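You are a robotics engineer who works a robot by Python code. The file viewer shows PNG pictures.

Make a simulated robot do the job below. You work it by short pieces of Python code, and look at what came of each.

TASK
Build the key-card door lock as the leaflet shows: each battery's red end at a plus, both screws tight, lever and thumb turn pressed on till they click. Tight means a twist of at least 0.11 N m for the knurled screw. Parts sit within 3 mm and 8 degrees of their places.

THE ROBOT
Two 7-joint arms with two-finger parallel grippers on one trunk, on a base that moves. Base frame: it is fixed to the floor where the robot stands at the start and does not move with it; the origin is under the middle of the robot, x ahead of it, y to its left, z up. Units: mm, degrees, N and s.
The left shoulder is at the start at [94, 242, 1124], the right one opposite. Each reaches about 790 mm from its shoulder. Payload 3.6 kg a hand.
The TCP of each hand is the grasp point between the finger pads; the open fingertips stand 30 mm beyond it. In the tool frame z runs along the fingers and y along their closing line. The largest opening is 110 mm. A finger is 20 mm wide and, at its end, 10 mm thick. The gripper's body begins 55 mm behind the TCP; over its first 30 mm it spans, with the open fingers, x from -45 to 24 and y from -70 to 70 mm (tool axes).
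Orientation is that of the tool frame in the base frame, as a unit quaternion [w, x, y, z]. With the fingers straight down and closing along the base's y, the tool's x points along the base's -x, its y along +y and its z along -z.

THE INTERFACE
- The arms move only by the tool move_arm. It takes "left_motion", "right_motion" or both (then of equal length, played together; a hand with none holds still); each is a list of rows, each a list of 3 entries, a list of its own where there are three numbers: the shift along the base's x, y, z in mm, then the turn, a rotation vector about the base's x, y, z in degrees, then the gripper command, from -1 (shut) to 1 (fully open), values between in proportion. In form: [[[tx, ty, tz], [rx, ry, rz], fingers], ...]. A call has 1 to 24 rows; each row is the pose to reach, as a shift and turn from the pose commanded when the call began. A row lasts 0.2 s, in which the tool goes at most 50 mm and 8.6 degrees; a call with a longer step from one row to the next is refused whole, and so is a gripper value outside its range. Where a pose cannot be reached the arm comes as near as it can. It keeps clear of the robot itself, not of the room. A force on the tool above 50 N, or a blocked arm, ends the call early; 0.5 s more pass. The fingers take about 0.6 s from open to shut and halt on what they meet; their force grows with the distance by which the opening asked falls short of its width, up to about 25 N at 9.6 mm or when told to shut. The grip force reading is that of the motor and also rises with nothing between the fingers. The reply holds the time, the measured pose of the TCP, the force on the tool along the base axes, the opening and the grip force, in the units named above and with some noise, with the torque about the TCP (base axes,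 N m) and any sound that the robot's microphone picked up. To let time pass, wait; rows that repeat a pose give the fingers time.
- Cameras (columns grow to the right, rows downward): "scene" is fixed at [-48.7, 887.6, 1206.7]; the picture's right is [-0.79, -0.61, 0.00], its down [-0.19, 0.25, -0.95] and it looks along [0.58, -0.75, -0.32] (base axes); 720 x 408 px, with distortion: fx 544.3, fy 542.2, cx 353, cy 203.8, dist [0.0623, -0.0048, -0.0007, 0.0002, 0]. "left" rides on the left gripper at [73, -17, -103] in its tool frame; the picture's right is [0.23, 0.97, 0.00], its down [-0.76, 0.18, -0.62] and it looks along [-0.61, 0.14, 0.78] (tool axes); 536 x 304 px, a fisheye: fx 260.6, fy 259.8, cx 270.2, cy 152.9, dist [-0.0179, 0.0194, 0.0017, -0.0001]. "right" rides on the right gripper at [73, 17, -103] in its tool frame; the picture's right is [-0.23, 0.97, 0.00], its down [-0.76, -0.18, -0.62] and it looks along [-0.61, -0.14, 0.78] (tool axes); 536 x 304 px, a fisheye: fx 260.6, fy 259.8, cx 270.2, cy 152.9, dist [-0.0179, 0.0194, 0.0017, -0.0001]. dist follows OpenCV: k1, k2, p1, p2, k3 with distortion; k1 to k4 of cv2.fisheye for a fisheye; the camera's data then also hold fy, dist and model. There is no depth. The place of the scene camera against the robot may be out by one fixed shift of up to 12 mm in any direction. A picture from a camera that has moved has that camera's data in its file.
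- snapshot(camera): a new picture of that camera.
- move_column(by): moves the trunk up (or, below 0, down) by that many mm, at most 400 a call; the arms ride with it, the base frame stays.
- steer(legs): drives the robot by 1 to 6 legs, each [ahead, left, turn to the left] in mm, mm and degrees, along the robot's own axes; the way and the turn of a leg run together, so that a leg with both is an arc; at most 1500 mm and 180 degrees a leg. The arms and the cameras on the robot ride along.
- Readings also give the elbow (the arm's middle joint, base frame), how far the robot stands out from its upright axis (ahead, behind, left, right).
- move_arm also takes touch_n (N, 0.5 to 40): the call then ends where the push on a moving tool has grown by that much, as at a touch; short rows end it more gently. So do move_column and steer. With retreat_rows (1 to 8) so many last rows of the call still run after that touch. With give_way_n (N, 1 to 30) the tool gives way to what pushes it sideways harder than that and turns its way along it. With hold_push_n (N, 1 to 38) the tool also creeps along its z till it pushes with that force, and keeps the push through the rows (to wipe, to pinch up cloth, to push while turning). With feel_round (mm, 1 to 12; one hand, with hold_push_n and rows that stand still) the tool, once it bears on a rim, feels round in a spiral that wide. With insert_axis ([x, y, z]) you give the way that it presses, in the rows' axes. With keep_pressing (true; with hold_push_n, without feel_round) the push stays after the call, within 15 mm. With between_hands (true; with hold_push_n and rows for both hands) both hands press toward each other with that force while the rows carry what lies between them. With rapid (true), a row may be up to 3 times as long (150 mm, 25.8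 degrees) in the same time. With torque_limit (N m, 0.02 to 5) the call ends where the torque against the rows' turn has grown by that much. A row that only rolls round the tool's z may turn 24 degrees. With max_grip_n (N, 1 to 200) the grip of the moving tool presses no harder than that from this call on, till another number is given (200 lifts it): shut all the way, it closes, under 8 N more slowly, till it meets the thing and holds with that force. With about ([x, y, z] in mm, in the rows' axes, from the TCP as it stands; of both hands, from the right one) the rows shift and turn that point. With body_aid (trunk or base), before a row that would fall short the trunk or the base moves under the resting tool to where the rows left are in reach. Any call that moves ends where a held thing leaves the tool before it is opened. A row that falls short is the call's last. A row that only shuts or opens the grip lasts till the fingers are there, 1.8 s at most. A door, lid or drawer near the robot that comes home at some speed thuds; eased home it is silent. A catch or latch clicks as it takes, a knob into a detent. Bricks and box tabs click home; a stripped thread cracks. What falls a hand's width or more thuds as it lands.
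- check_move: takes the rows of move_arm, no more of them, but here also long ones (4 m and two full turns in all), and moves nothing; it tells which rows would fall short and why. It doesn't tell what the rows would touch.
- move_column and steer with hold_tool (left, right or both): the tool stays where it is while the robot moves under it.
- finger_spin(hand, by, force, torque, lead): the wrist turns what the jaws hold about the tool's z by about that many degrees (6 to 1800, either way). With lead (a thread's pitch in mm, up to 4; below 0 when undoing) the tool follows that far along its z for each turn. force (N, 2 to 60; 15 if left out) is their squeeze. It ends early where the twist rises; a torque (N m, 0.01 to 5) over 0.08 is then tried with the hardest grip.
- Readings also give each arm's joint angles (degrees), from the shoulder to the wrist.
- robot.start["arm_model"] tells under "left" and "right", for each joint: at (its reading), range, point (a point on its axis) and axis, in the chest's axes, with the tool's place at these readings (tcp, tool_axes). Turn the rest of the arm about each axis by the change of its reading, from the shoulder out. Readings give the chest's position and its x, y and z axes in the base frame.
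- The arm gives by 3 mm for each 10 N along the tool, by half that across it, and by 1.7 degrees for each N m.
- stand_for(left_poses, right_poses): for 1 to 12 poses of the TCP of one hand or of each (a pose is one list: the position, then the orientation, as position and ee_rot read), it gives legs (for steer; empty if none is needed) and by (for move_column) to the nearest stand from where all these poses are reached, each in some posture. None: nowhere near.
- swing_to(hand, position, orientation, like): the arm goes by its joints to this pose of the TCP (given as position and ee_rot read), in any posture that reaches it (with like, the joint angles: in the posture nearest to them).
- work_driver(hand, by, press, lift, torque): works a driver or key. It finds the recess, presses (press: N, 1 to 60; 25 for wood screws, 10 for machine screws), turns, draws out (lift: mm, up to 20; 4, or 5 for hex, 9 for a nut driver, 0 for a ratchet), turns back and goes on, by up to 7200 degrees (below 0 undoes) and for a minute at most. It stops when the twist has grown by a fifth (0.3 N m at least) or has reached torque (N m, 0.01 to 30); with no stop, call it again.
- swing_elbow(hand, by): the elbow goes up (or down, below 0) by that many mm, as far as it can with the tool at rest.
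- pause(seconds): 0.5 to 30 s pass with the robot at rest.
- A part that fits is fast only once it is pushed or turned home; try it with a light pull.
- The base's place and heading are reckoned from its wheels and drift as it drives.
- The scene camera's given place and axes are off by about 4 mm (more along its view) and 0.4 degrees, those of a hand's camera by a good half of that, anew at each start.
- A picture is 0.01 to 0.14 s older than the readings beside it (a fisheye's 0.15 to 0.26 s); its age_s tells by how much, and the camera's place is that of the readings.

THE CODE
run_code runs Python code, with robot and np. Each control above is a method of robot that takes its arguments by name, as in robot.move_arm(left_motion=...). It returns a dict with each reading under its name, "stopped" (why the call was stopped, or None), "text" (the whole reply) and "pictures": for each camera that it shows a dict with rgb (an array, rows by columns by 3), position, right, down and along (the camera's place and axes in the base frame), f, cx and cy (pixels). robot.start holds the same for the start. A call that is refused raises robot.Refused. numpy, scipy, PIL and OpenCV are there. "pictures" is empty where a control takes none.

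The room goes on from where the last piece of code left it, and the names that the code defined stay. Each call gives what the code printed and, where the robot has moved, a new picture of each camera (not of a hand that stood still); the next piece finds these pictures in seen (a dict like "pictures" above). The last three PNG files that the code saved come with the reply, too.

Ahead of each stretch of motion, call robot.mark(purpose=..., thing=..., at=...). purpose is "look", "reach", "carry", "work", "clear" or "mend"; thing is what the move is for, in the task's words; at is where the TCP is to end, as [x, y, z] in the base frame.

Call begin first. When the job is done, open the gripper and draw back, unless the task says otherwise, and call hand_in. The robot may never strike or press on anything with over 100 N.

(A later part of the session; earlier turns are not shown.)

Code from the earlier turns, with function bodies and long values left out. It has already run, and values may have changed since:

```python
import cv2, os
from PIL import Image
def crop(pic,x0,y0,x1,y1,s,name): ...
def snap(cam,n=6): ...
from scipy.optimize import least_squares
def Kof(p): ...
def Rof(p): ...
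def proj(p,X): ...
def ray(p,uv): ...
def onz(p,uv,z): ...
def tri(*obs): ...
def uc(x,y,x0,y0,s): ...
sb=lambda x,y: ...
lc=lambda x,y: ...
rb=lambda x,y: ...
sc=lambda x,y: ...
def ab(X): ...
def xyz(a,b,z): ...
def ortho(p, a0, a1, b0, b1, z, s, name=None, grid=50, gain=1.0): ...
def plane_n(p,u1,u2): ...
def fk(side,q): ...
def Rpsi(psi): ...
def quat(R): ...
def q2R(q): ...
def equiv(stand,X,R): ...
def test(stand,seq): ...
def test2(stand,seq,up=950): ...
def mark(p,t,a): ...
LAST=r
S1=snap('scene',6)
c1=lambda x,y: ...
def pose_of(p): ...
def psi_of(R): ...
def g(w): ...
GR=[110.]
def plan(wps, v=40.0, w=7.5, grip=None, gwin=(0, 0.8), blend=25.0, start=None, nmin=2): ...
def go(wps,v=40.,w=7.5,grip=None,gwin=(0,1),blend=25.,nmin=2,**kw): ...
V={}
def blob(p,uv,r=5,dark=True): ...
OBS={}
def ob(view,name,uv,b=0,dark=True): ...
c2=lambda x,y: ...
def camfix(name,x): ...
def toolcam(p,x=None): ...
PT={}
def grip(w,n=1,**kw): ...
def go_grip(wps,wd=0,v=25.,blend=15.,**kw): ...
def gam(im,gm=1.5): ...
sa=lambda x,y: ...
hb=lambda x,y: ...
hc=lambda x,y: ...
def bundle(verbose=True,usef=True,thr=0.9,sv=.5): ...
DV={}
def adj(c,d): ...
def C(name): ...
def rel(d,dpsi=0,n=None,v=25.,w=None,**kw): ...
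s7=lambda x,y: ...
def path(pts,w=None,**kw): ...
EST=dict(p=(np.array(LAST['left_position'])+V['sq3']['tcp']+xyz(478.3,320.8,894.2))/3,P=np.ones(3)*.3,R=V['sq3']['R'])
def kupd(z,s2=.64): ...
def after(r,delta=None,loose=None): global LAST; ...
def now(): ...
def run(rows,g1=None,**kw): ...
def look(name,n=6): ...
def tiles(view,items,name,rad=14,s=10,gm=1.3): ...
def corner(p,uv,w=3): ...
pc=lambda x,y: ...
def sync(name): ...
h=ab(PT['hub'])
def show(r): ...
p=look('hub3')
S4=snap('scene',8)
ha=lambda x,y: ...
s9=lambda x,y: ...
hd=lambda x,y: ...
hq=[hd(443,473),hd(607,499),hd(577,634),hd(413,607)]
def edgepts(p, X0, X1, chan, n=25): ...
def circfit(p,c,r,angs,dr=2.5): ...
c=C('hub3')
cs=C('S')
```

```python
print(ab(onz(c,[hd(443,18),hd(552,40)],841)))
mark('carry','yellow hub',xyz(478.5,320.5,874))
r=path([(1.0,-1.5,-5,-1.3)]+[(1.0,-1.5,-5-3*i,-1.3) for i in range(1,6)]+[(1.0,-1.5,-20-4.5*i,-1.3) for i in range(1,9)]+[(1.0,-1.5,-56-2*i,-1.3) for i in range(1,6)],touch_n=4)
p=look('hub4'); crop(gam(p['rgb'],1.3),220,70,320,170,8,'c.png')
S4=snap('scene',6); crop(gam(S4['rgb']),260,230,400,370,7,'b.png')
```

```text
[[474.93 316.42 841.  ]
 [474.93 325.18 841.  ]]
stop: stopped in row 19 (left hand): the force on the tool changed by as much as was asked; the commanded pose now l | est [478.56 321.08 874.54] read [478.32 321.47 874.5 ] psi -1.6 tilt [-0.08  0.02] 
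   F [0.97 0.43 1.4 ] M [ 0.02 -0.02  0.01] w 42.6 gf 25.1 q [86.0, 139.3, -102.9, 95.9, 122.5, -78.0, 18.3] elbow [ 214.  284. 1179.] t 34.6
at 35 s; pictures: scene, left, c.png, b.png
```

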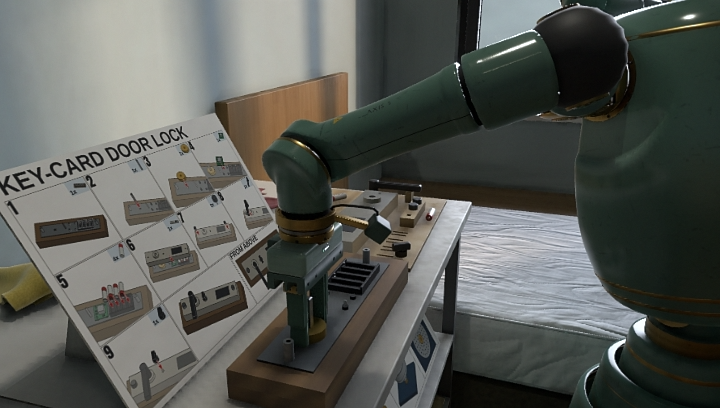

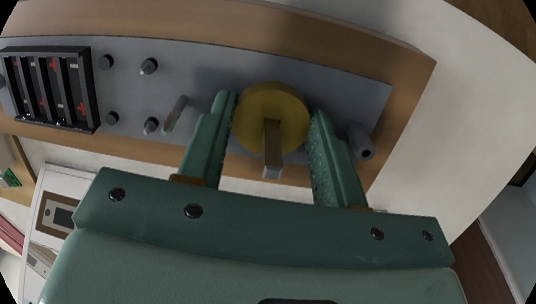

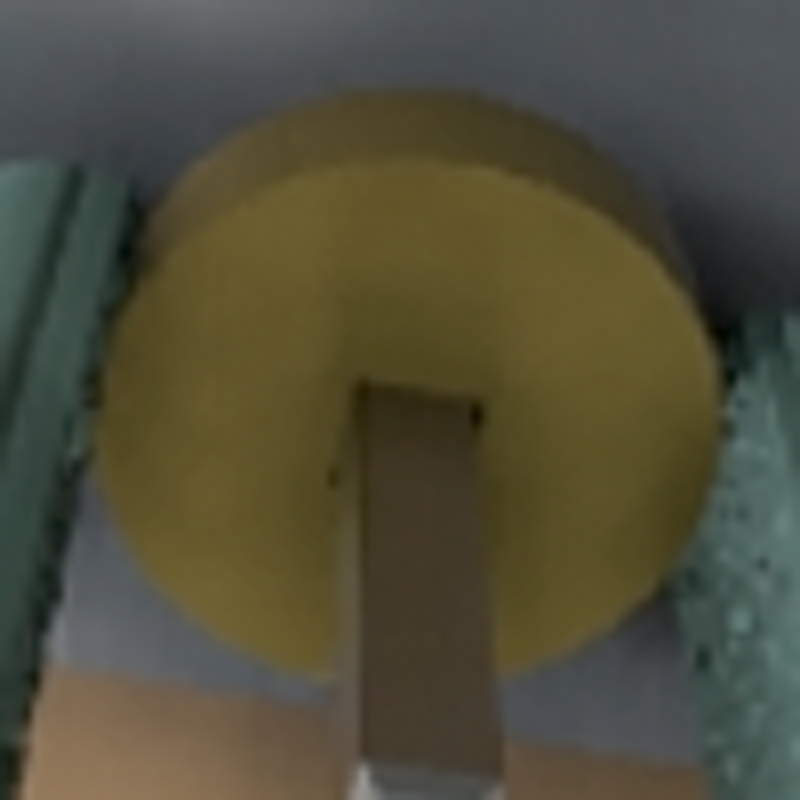

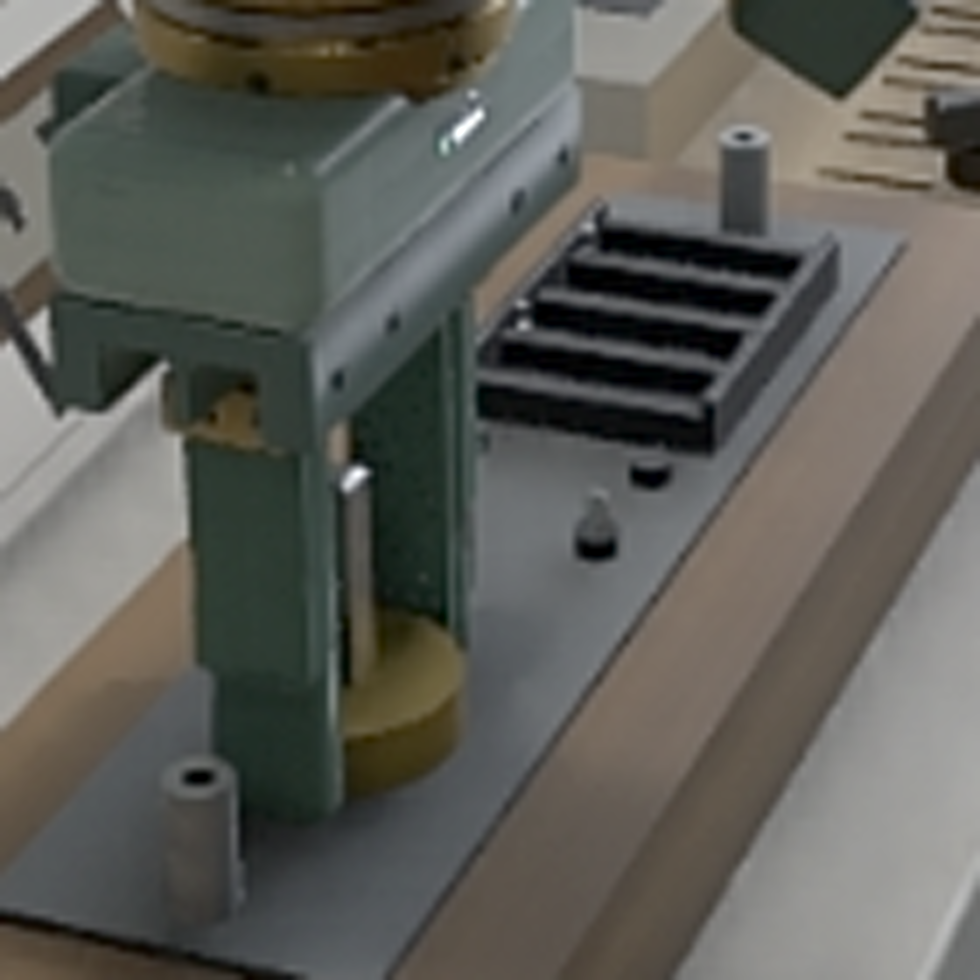

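```python
def leave_and_go(wopen,wps,grip=None,gwin=(0.3,1),**kw):
    GR[0]=wopen
    rows,g1=plan(wps,grip=grip,gwin=gwin,blend=kw.pop('blend',40),v=kw.pop('v',42.),w=kw.pop('w',7.8))
    rows=[[[0,0,0],[0,0,0],g(wopen)]]+rows
    assert len(rows)<=24,len(rows)
    c=robot.check_move(left_motion=rows)['text']
    if 'every row' not in c: print('NOT MOVED:',c); raise RuntimeError('reach')
    return run(rows,**kw)
mark('clear','yellow hub',xyz(478.5,321,950))
r=grip(53)
mark('reach','circuit board',xyz(657.8,-39.7,872))
r=go([(478.5,321,975,-1),(657.8,-39.7,950,19.5),(657.8,-39.7,872,19.5)],blend=45,grip=36,gwin=(.4,1))
p=look('pcb1'); crop(gam(p['rgb'],1.2),200,40,350,160,10,'a.png')
ortho(C('pcb1'),610,710,-100,20,807.2,10,'b.png',grid=10)
S5=snap('scene',8); crop(gam(S5['rgb']),260,230,400,370,9,'c.png')
```

```text
stop:  | est [478.42 321.2  874.21] read [477.84 321.62 873.7 ] psi -1.6 tilt [-0.16  0.05] 
   F [-0.35  0.22  0.2 ] M [0.01 0.01 0.01] w 52.6 gf 0.1 q [86.0, 139.4, -102.9, 96.1, 122.4, -77.9, 18.4] elbow [ 213.  284. 1177.] t 35.2
    left_mean force : [0.54, -0.25, 0.41]
stop:  | est [658.07 -39.77 871.87] read [658.08 -39.92 871.9 ] psi 19.5 tilt [-0.05 -0.11] 
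   F [-0.35  0.22 -0.5 ] M [-0.04 -0.07  0.  ] w 35.5 gf 0.0 q [27.7, 82.3, -19.6, 92.8, 115.5, -104.8, 102.7] elbow [ 452.  166. 1081.] t 39.0
at 39 s; pictures: scene, left, a.png, b.png, c.png
```

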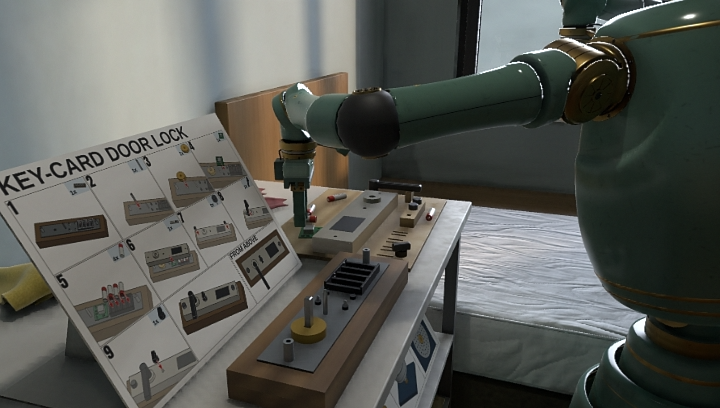

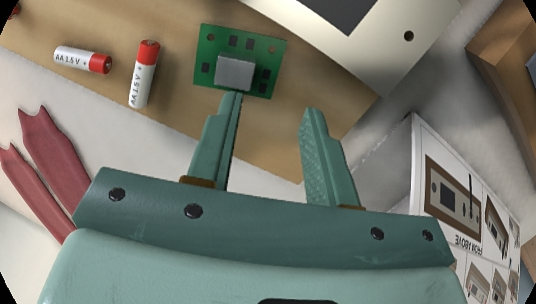

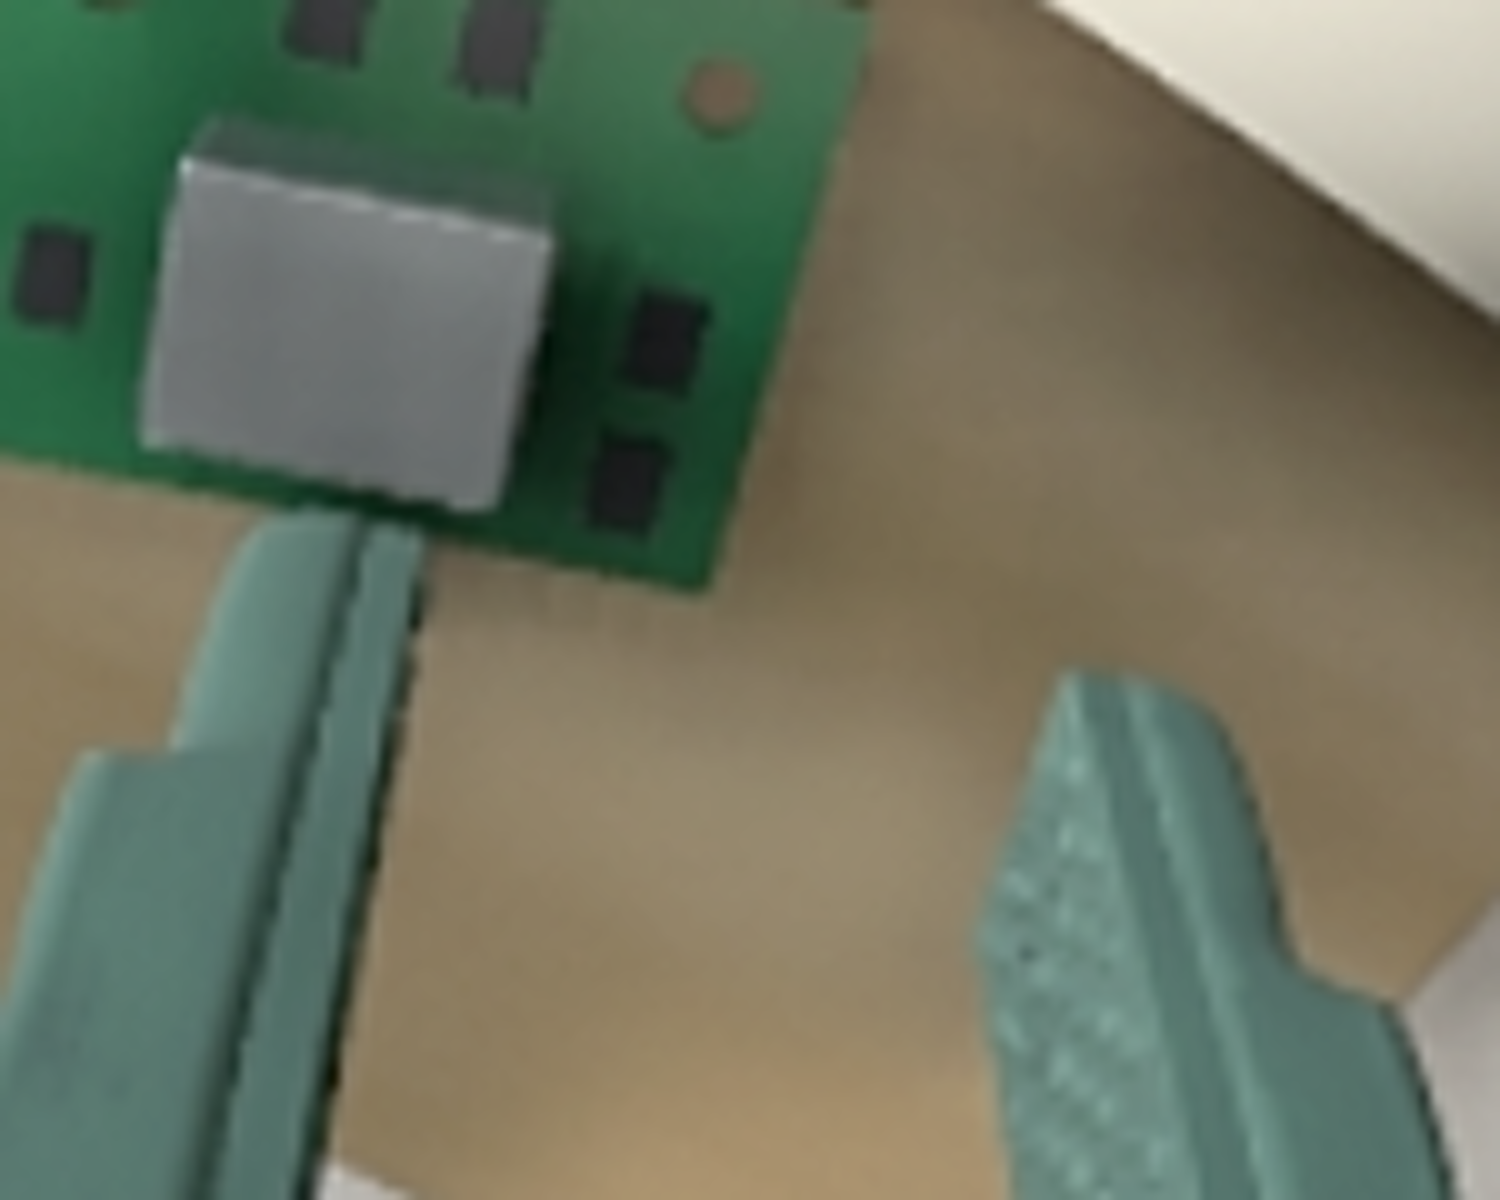

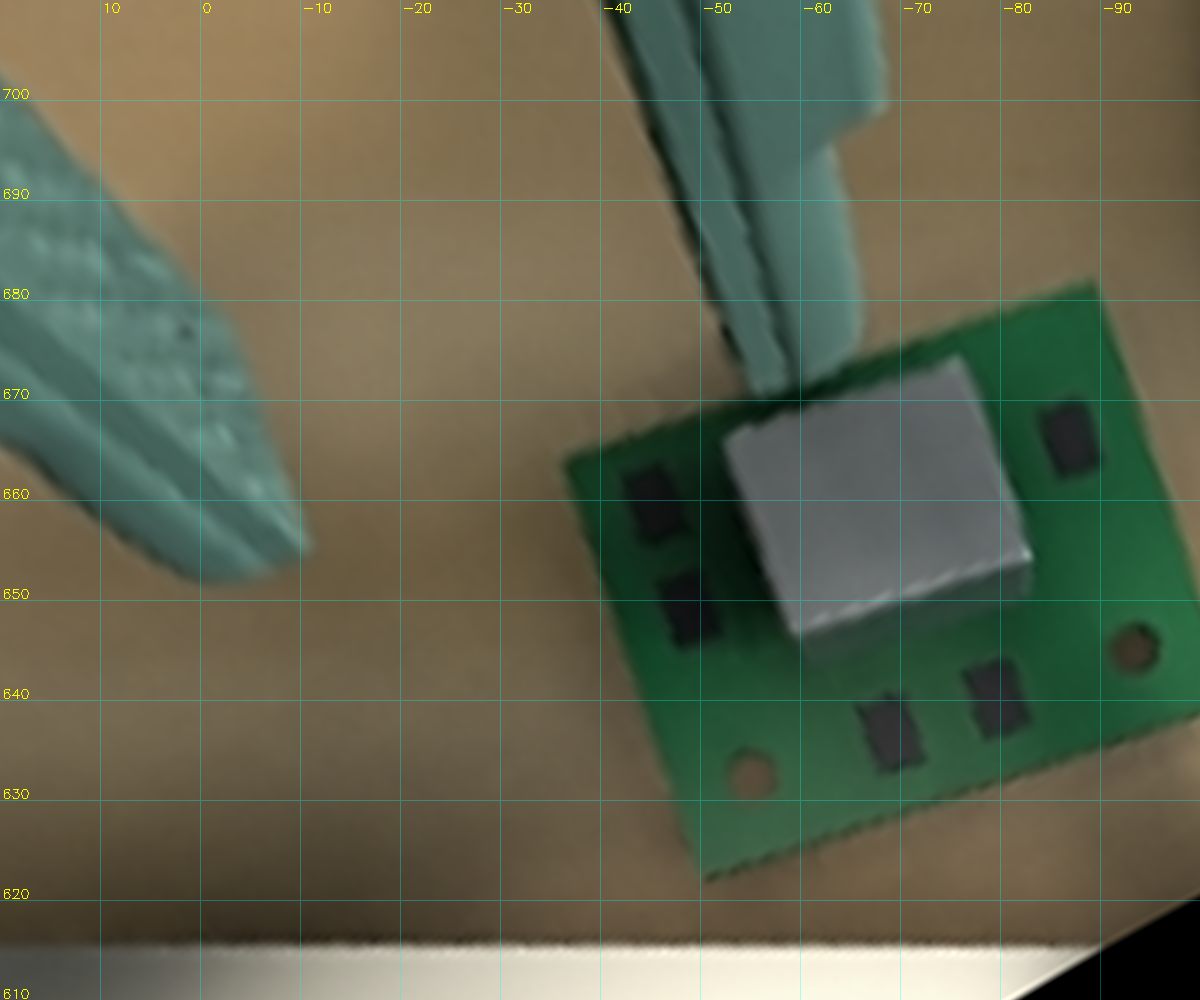

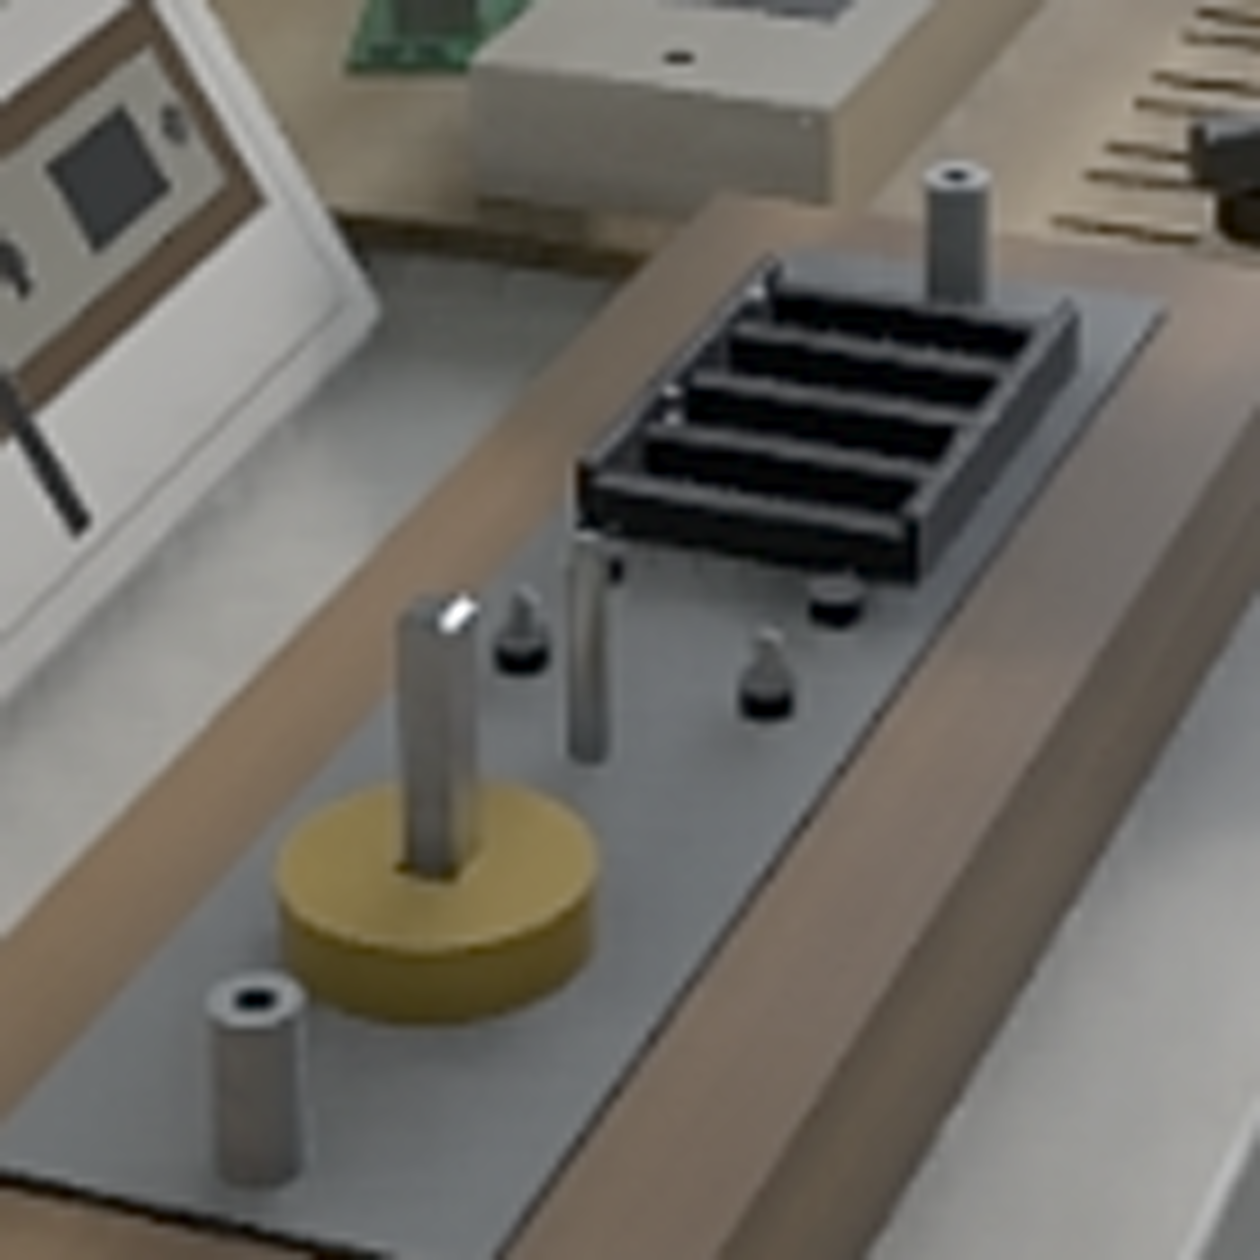

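```python
print(LAST['text'])
a=gam(S1['rgb'])[165:275,250:450];b=gam(S5['rgb'])[165:275,250:450]
Image.fromarray(cv2.resize(np.vstack([a,b]),None,fx=6,fy=6,interpolation=cv2.INTER_CUBIC)).save('a.png')
ims=[ortho(C(v),560,740,-230,80,808,2.5,grid=50) for v in ('hub1','hub2','hub3','hub4','pcb1','L1')]
Image.fromarray(np.vstack([np.hstack(ims[i:i+2]) for i in (0,2,4)])).save('b.png')
d=np.abs(S1['rgb'].astype(int)-S5['rgb']).sum(2); Image.fromarray(cv2.resize(np.clip(d*3,0,255).astype(np.uint8),None,fx=2,fy=2)).save('c.png')
```

```text
clock: 39.0
left_position: [639.9, 158.7, 871.9]
left_ee_rot: [0.001, -0.316, 0.949, -0.001]
left_contact_force: [-0.4, 0.1, -0.5]
left_moment: [-0.02, -0.08, 0.0]
left_grip_width: 35.5
left_grasp_force: 0.0
left_joint angles: [27.7, 82.3, -19.6, 92.8, 115.5, -104.8, 102.7]
left_elbow: [381.6, 293.2, 1081.1]
right_position: [306.1, -317.6, 1058.8]
right_ee_rot: [-0.001, 0.238, 0.971, 0.0]
right_contact_force: [0.0, -0.2, -0.5]
right_moment: [-0.02, -0.02, -0.03]
right_grip_width: 109.8
right_grasp_force: 0.1
right_joint angles: [115.5, 17.6, -78.0, 119.0, -111.7, 120.3, -117.1]
right_elbow: [210.0, -587.2, 1199.5]
left joints allow a turn about the tool's z of: [300.0, -70.0]
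trunk travel left (down, up): [-241.0, 522.0]
robot x, y, heading: [8.8, -137.0, -27.5]
stands out: [484.0, 321.0, 621.0, 371.0]
chest position: [75.5, -168.7, 1128.2]
chest axes: [[0.8681, -0.4518, -0.2056], [0.4617, 0.8871, -0.0001], [0.1825, -0.0948, 0.9786]]
at 39 s; pictures: a.png, b.png, c.png
```

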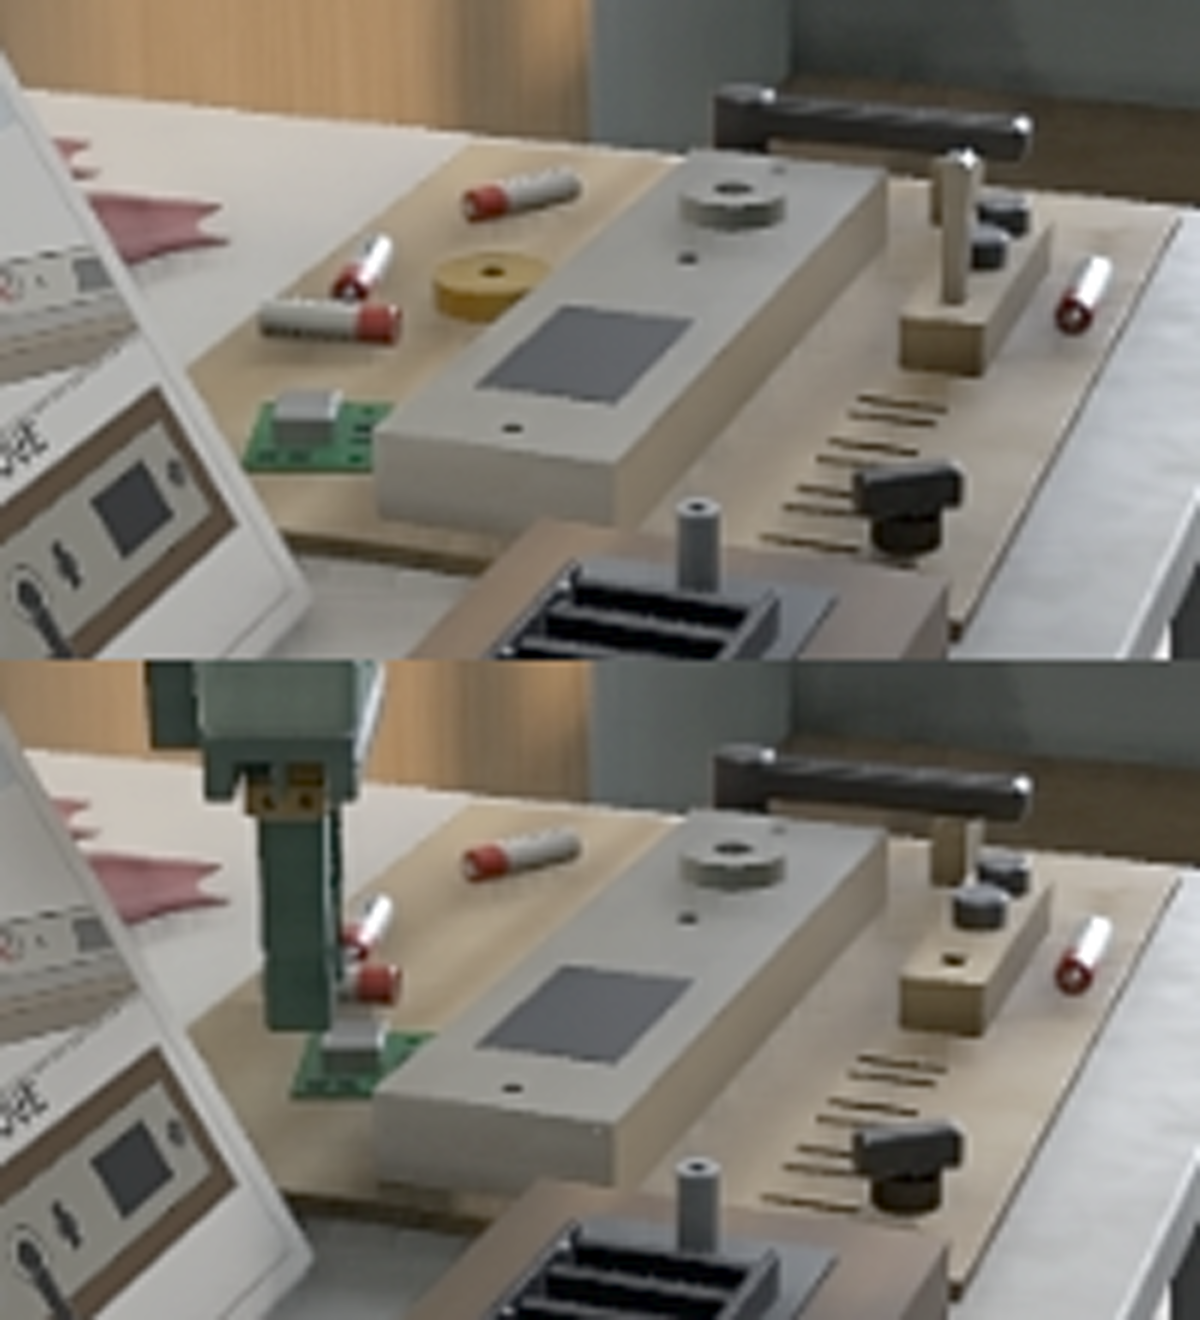

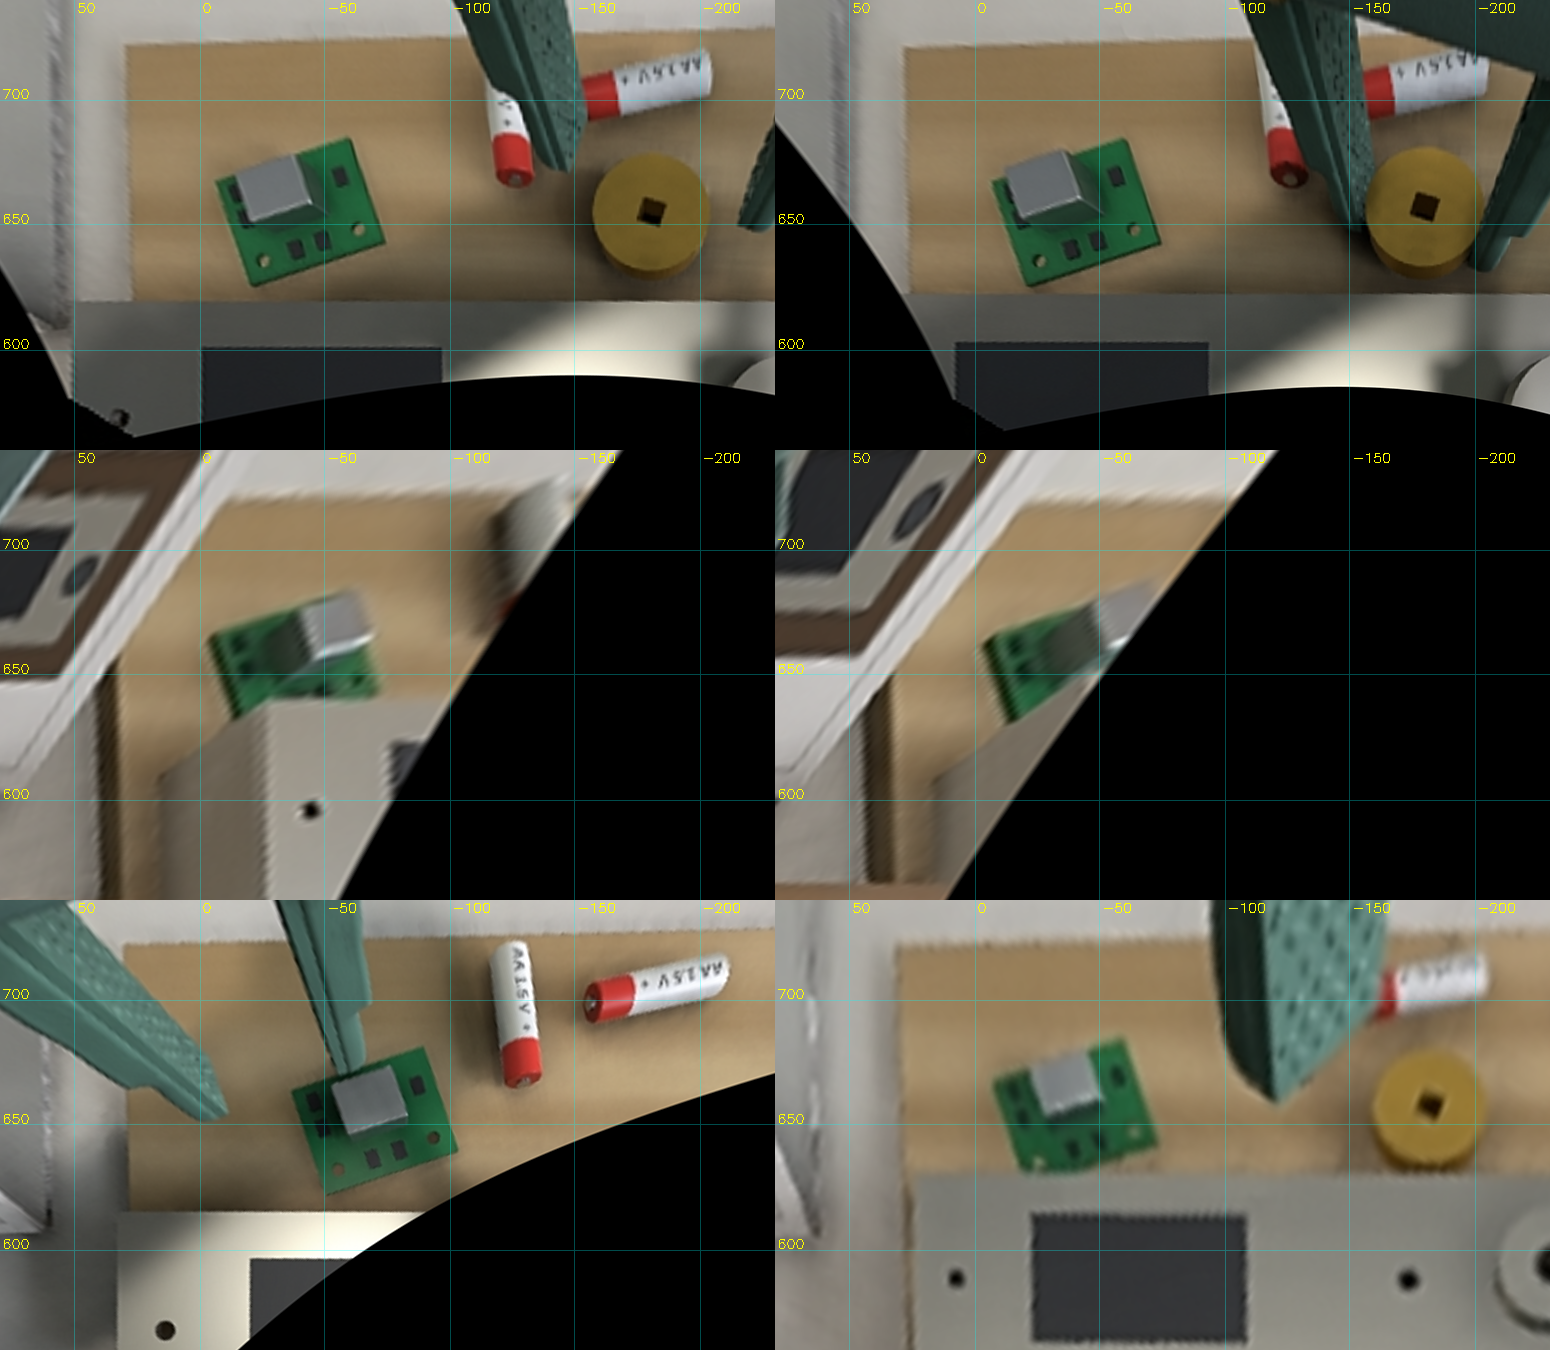

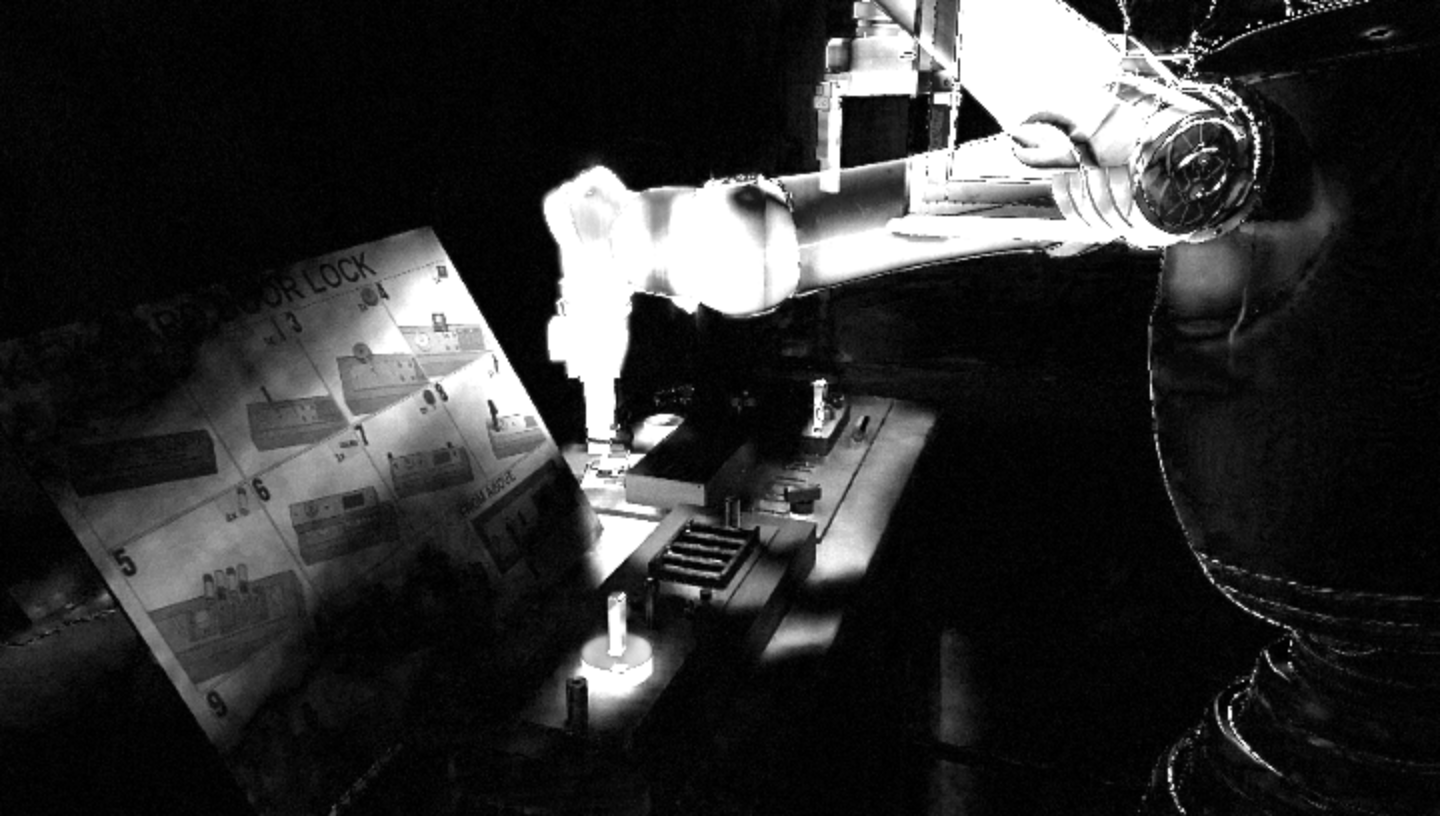

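```python
p=V['pcb1']; pe=lambda x,y:uc(x,y,200,40,10)
ob('pcb1','H1',(409,36),8);ob('pcb1','rFL',corner(p,(347,37)))
bundle(False,sv=.6); sync('pcb1'); c=C('pcb1')
Q=ab(onz(c,[pe(183,155),pe(553,233),pe(495,512),pe(138,443)],819.2)); d=np.roll(Q,-1,0)-Q
print(Q.mean(0),np.degrees(np.arctan2(d[:,1],d[:,0]))%90,np.linalg.norm(d,axis=1))
print(ab(onz(c,[pe(212,117),pe(557,190)],807.2)),Q[:2])
m=Q.mean(0)
mark('reach','circuit board',xyz(m[0],m[1],841))
r=go_grip([(m[0],m[1],862,18.4),(m[0],m[1],841,18.4)],v=18,blend=8)
p=look('pcb2'); crop(gam(p['rgb'],1.2),200,50,350,170,10,'a.png')
```

```text
sync [658.51 -39.88 871.65]
[655.6  -68.96 819.2 ] [17.78 19.99 18.76 18.93] [23.24 19.64 23.59 20.04]
[[650.9  -83.05 807.2 ]
 [643.81 -60.97 807.2 ]] [[649.79 -83.32 819.2 ]
 [642.7  -61.2  819.2 ]]
stop:  | est [655.31 -69.42 841.36] read [654.21 -69.31 840.7 ] psi 18.6 tilt [ 0.18 -0.02] 
   F [-0.92  0.39  0.8 ] M [0.01 0.01 0.  ] w 22.9 gf 25.3 q [32.5, 73.9, -22.6, 91.7, 109.3, -108.3, 105.8] elbow [ 460.  140. 1041.] t 41.5
at 42 s; pictures: scene, left, a.png
```

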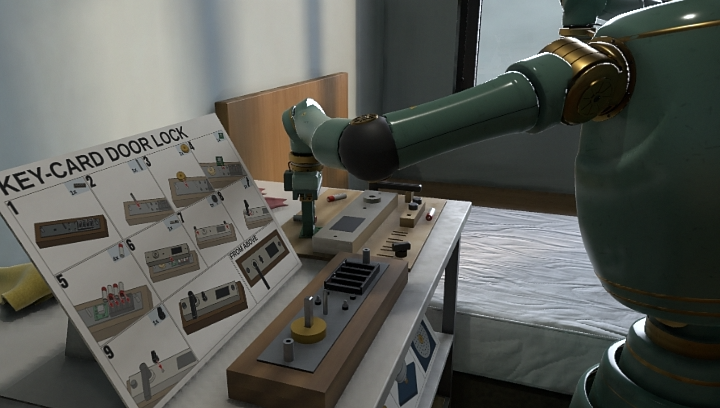

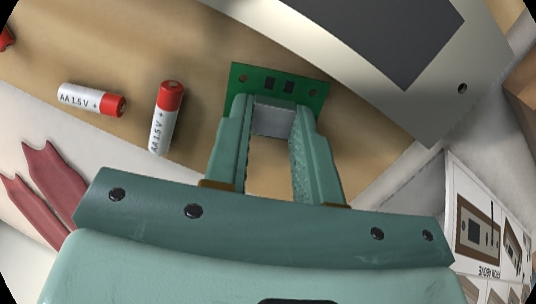

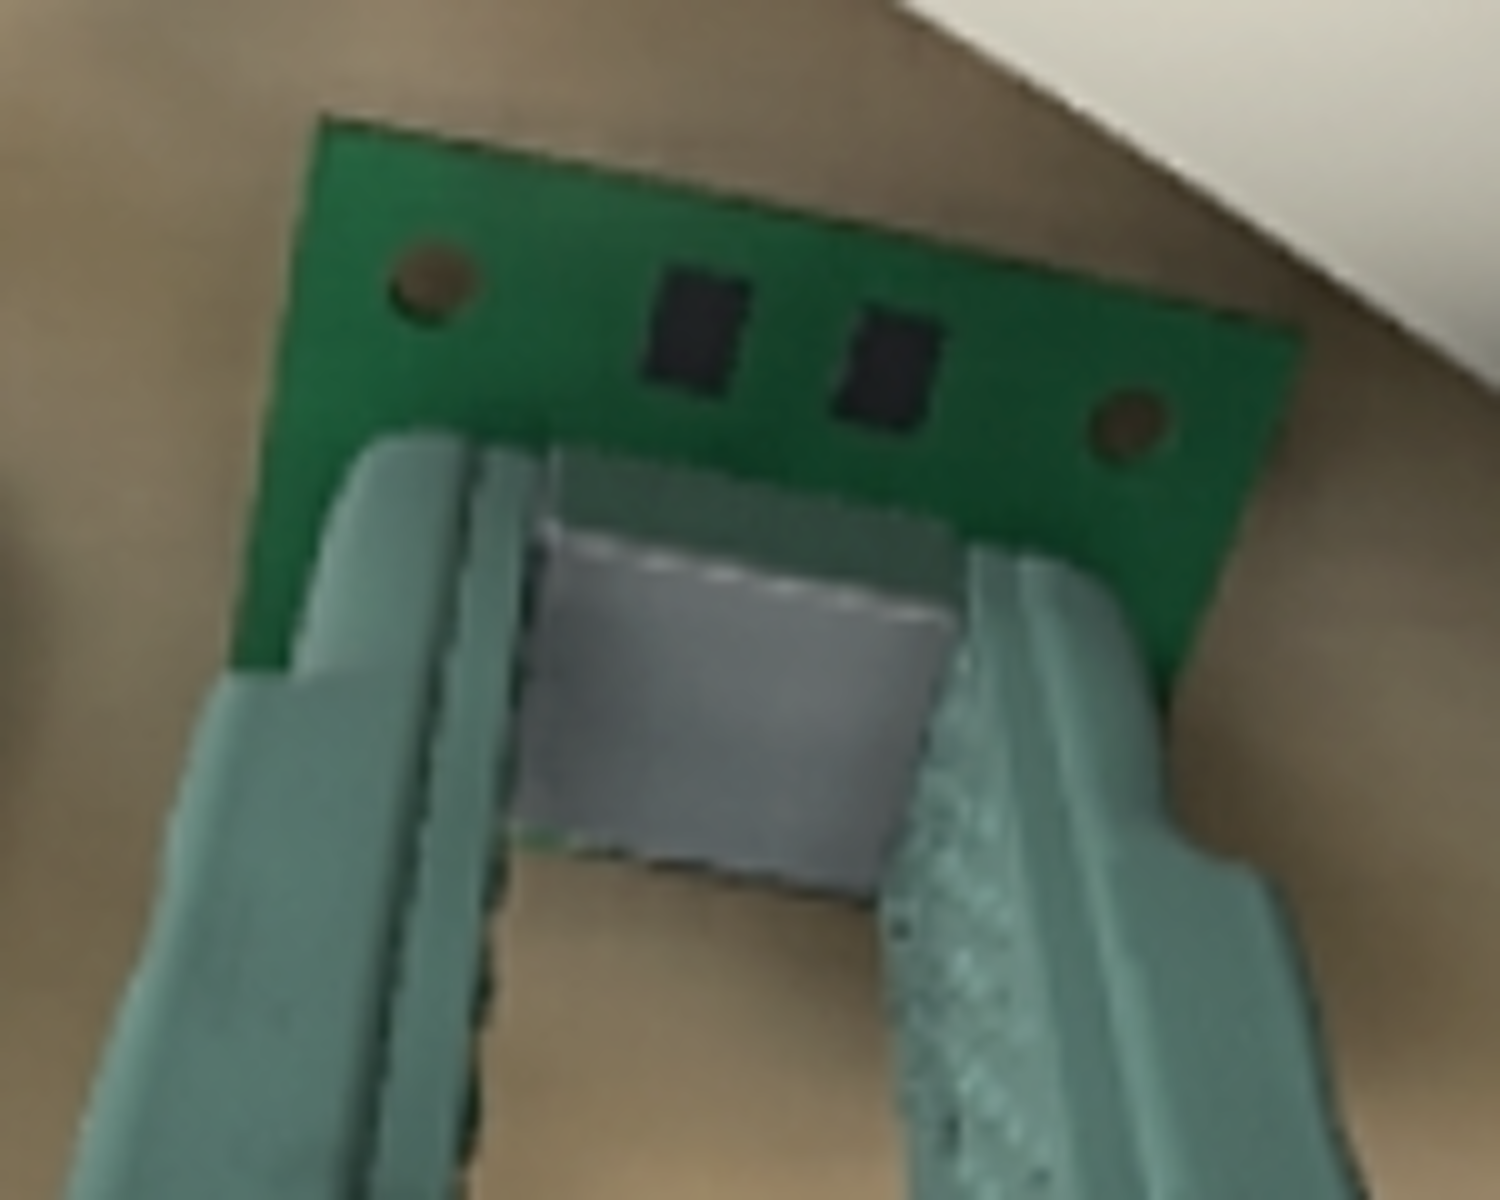

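```python
p=V['pcb2']; pf=lambda x,y:uc(x,y,200,50,10)
ob('pcb2','H1',(462,88),8);ob('pcb2','rFL',corner(p,(406,92)));ob('pcb2','rNL',corner(p,(465,20)))
def intool(uv,z):
    return onz(toolcam('L1'),uv,z)
HL=intool([pf(434,281),pf(1129,425)],34.2); print(HL,np.linalg.norm(HL[0]-HL[1]))
pg=(PT['pgF']+PT['pgN'])/2; print(ab(PT['pgF']),ab(PT['pgN']))
t=ab(pg-Rpsi(-90.26)@HL.mean(0)); print(t)
mark('carry','circuit board',xyz(t[0],t[1],896))
r=go([(655.3,-69.4,945,18),(t[0],t[1],955,-90.26),(t[0],t[1],896,-90.26)],blend=40)
p=look('pcb3'); crop(gam(p['rgb'],1.3),170,0,380,150,7.5,'a.png')
S6=snap('scene',8); crop(gam(S6['rgb']),290,260,380,330,14,'b.png')
```

```text
[[ 18.36 -19.74  34.2 ]
 [ 18.66  20.44  34.2 ]] 40.182311219541425
[498.32 247.64 853.78] [458.41 248.08 854.21]
[477.93 229.35 888.19]
stop:  | est [477.79 229.84 895.47] read [477.57 229.8  895.1 ] psi -90.2 tilt [-0.19  0.12] 
   F [0.38 0.2  0.6 ] M [ 0.01 -0.03 -0.01] w 22.9 gf 24.9 q [88.6, 140.7, -96.7, 114.2, 118.3, -85.7, -48.1] elbow [ 207.  284. 1170.] t 45.8
at 46 s; pictures: scene, left, a.png, b.png
```

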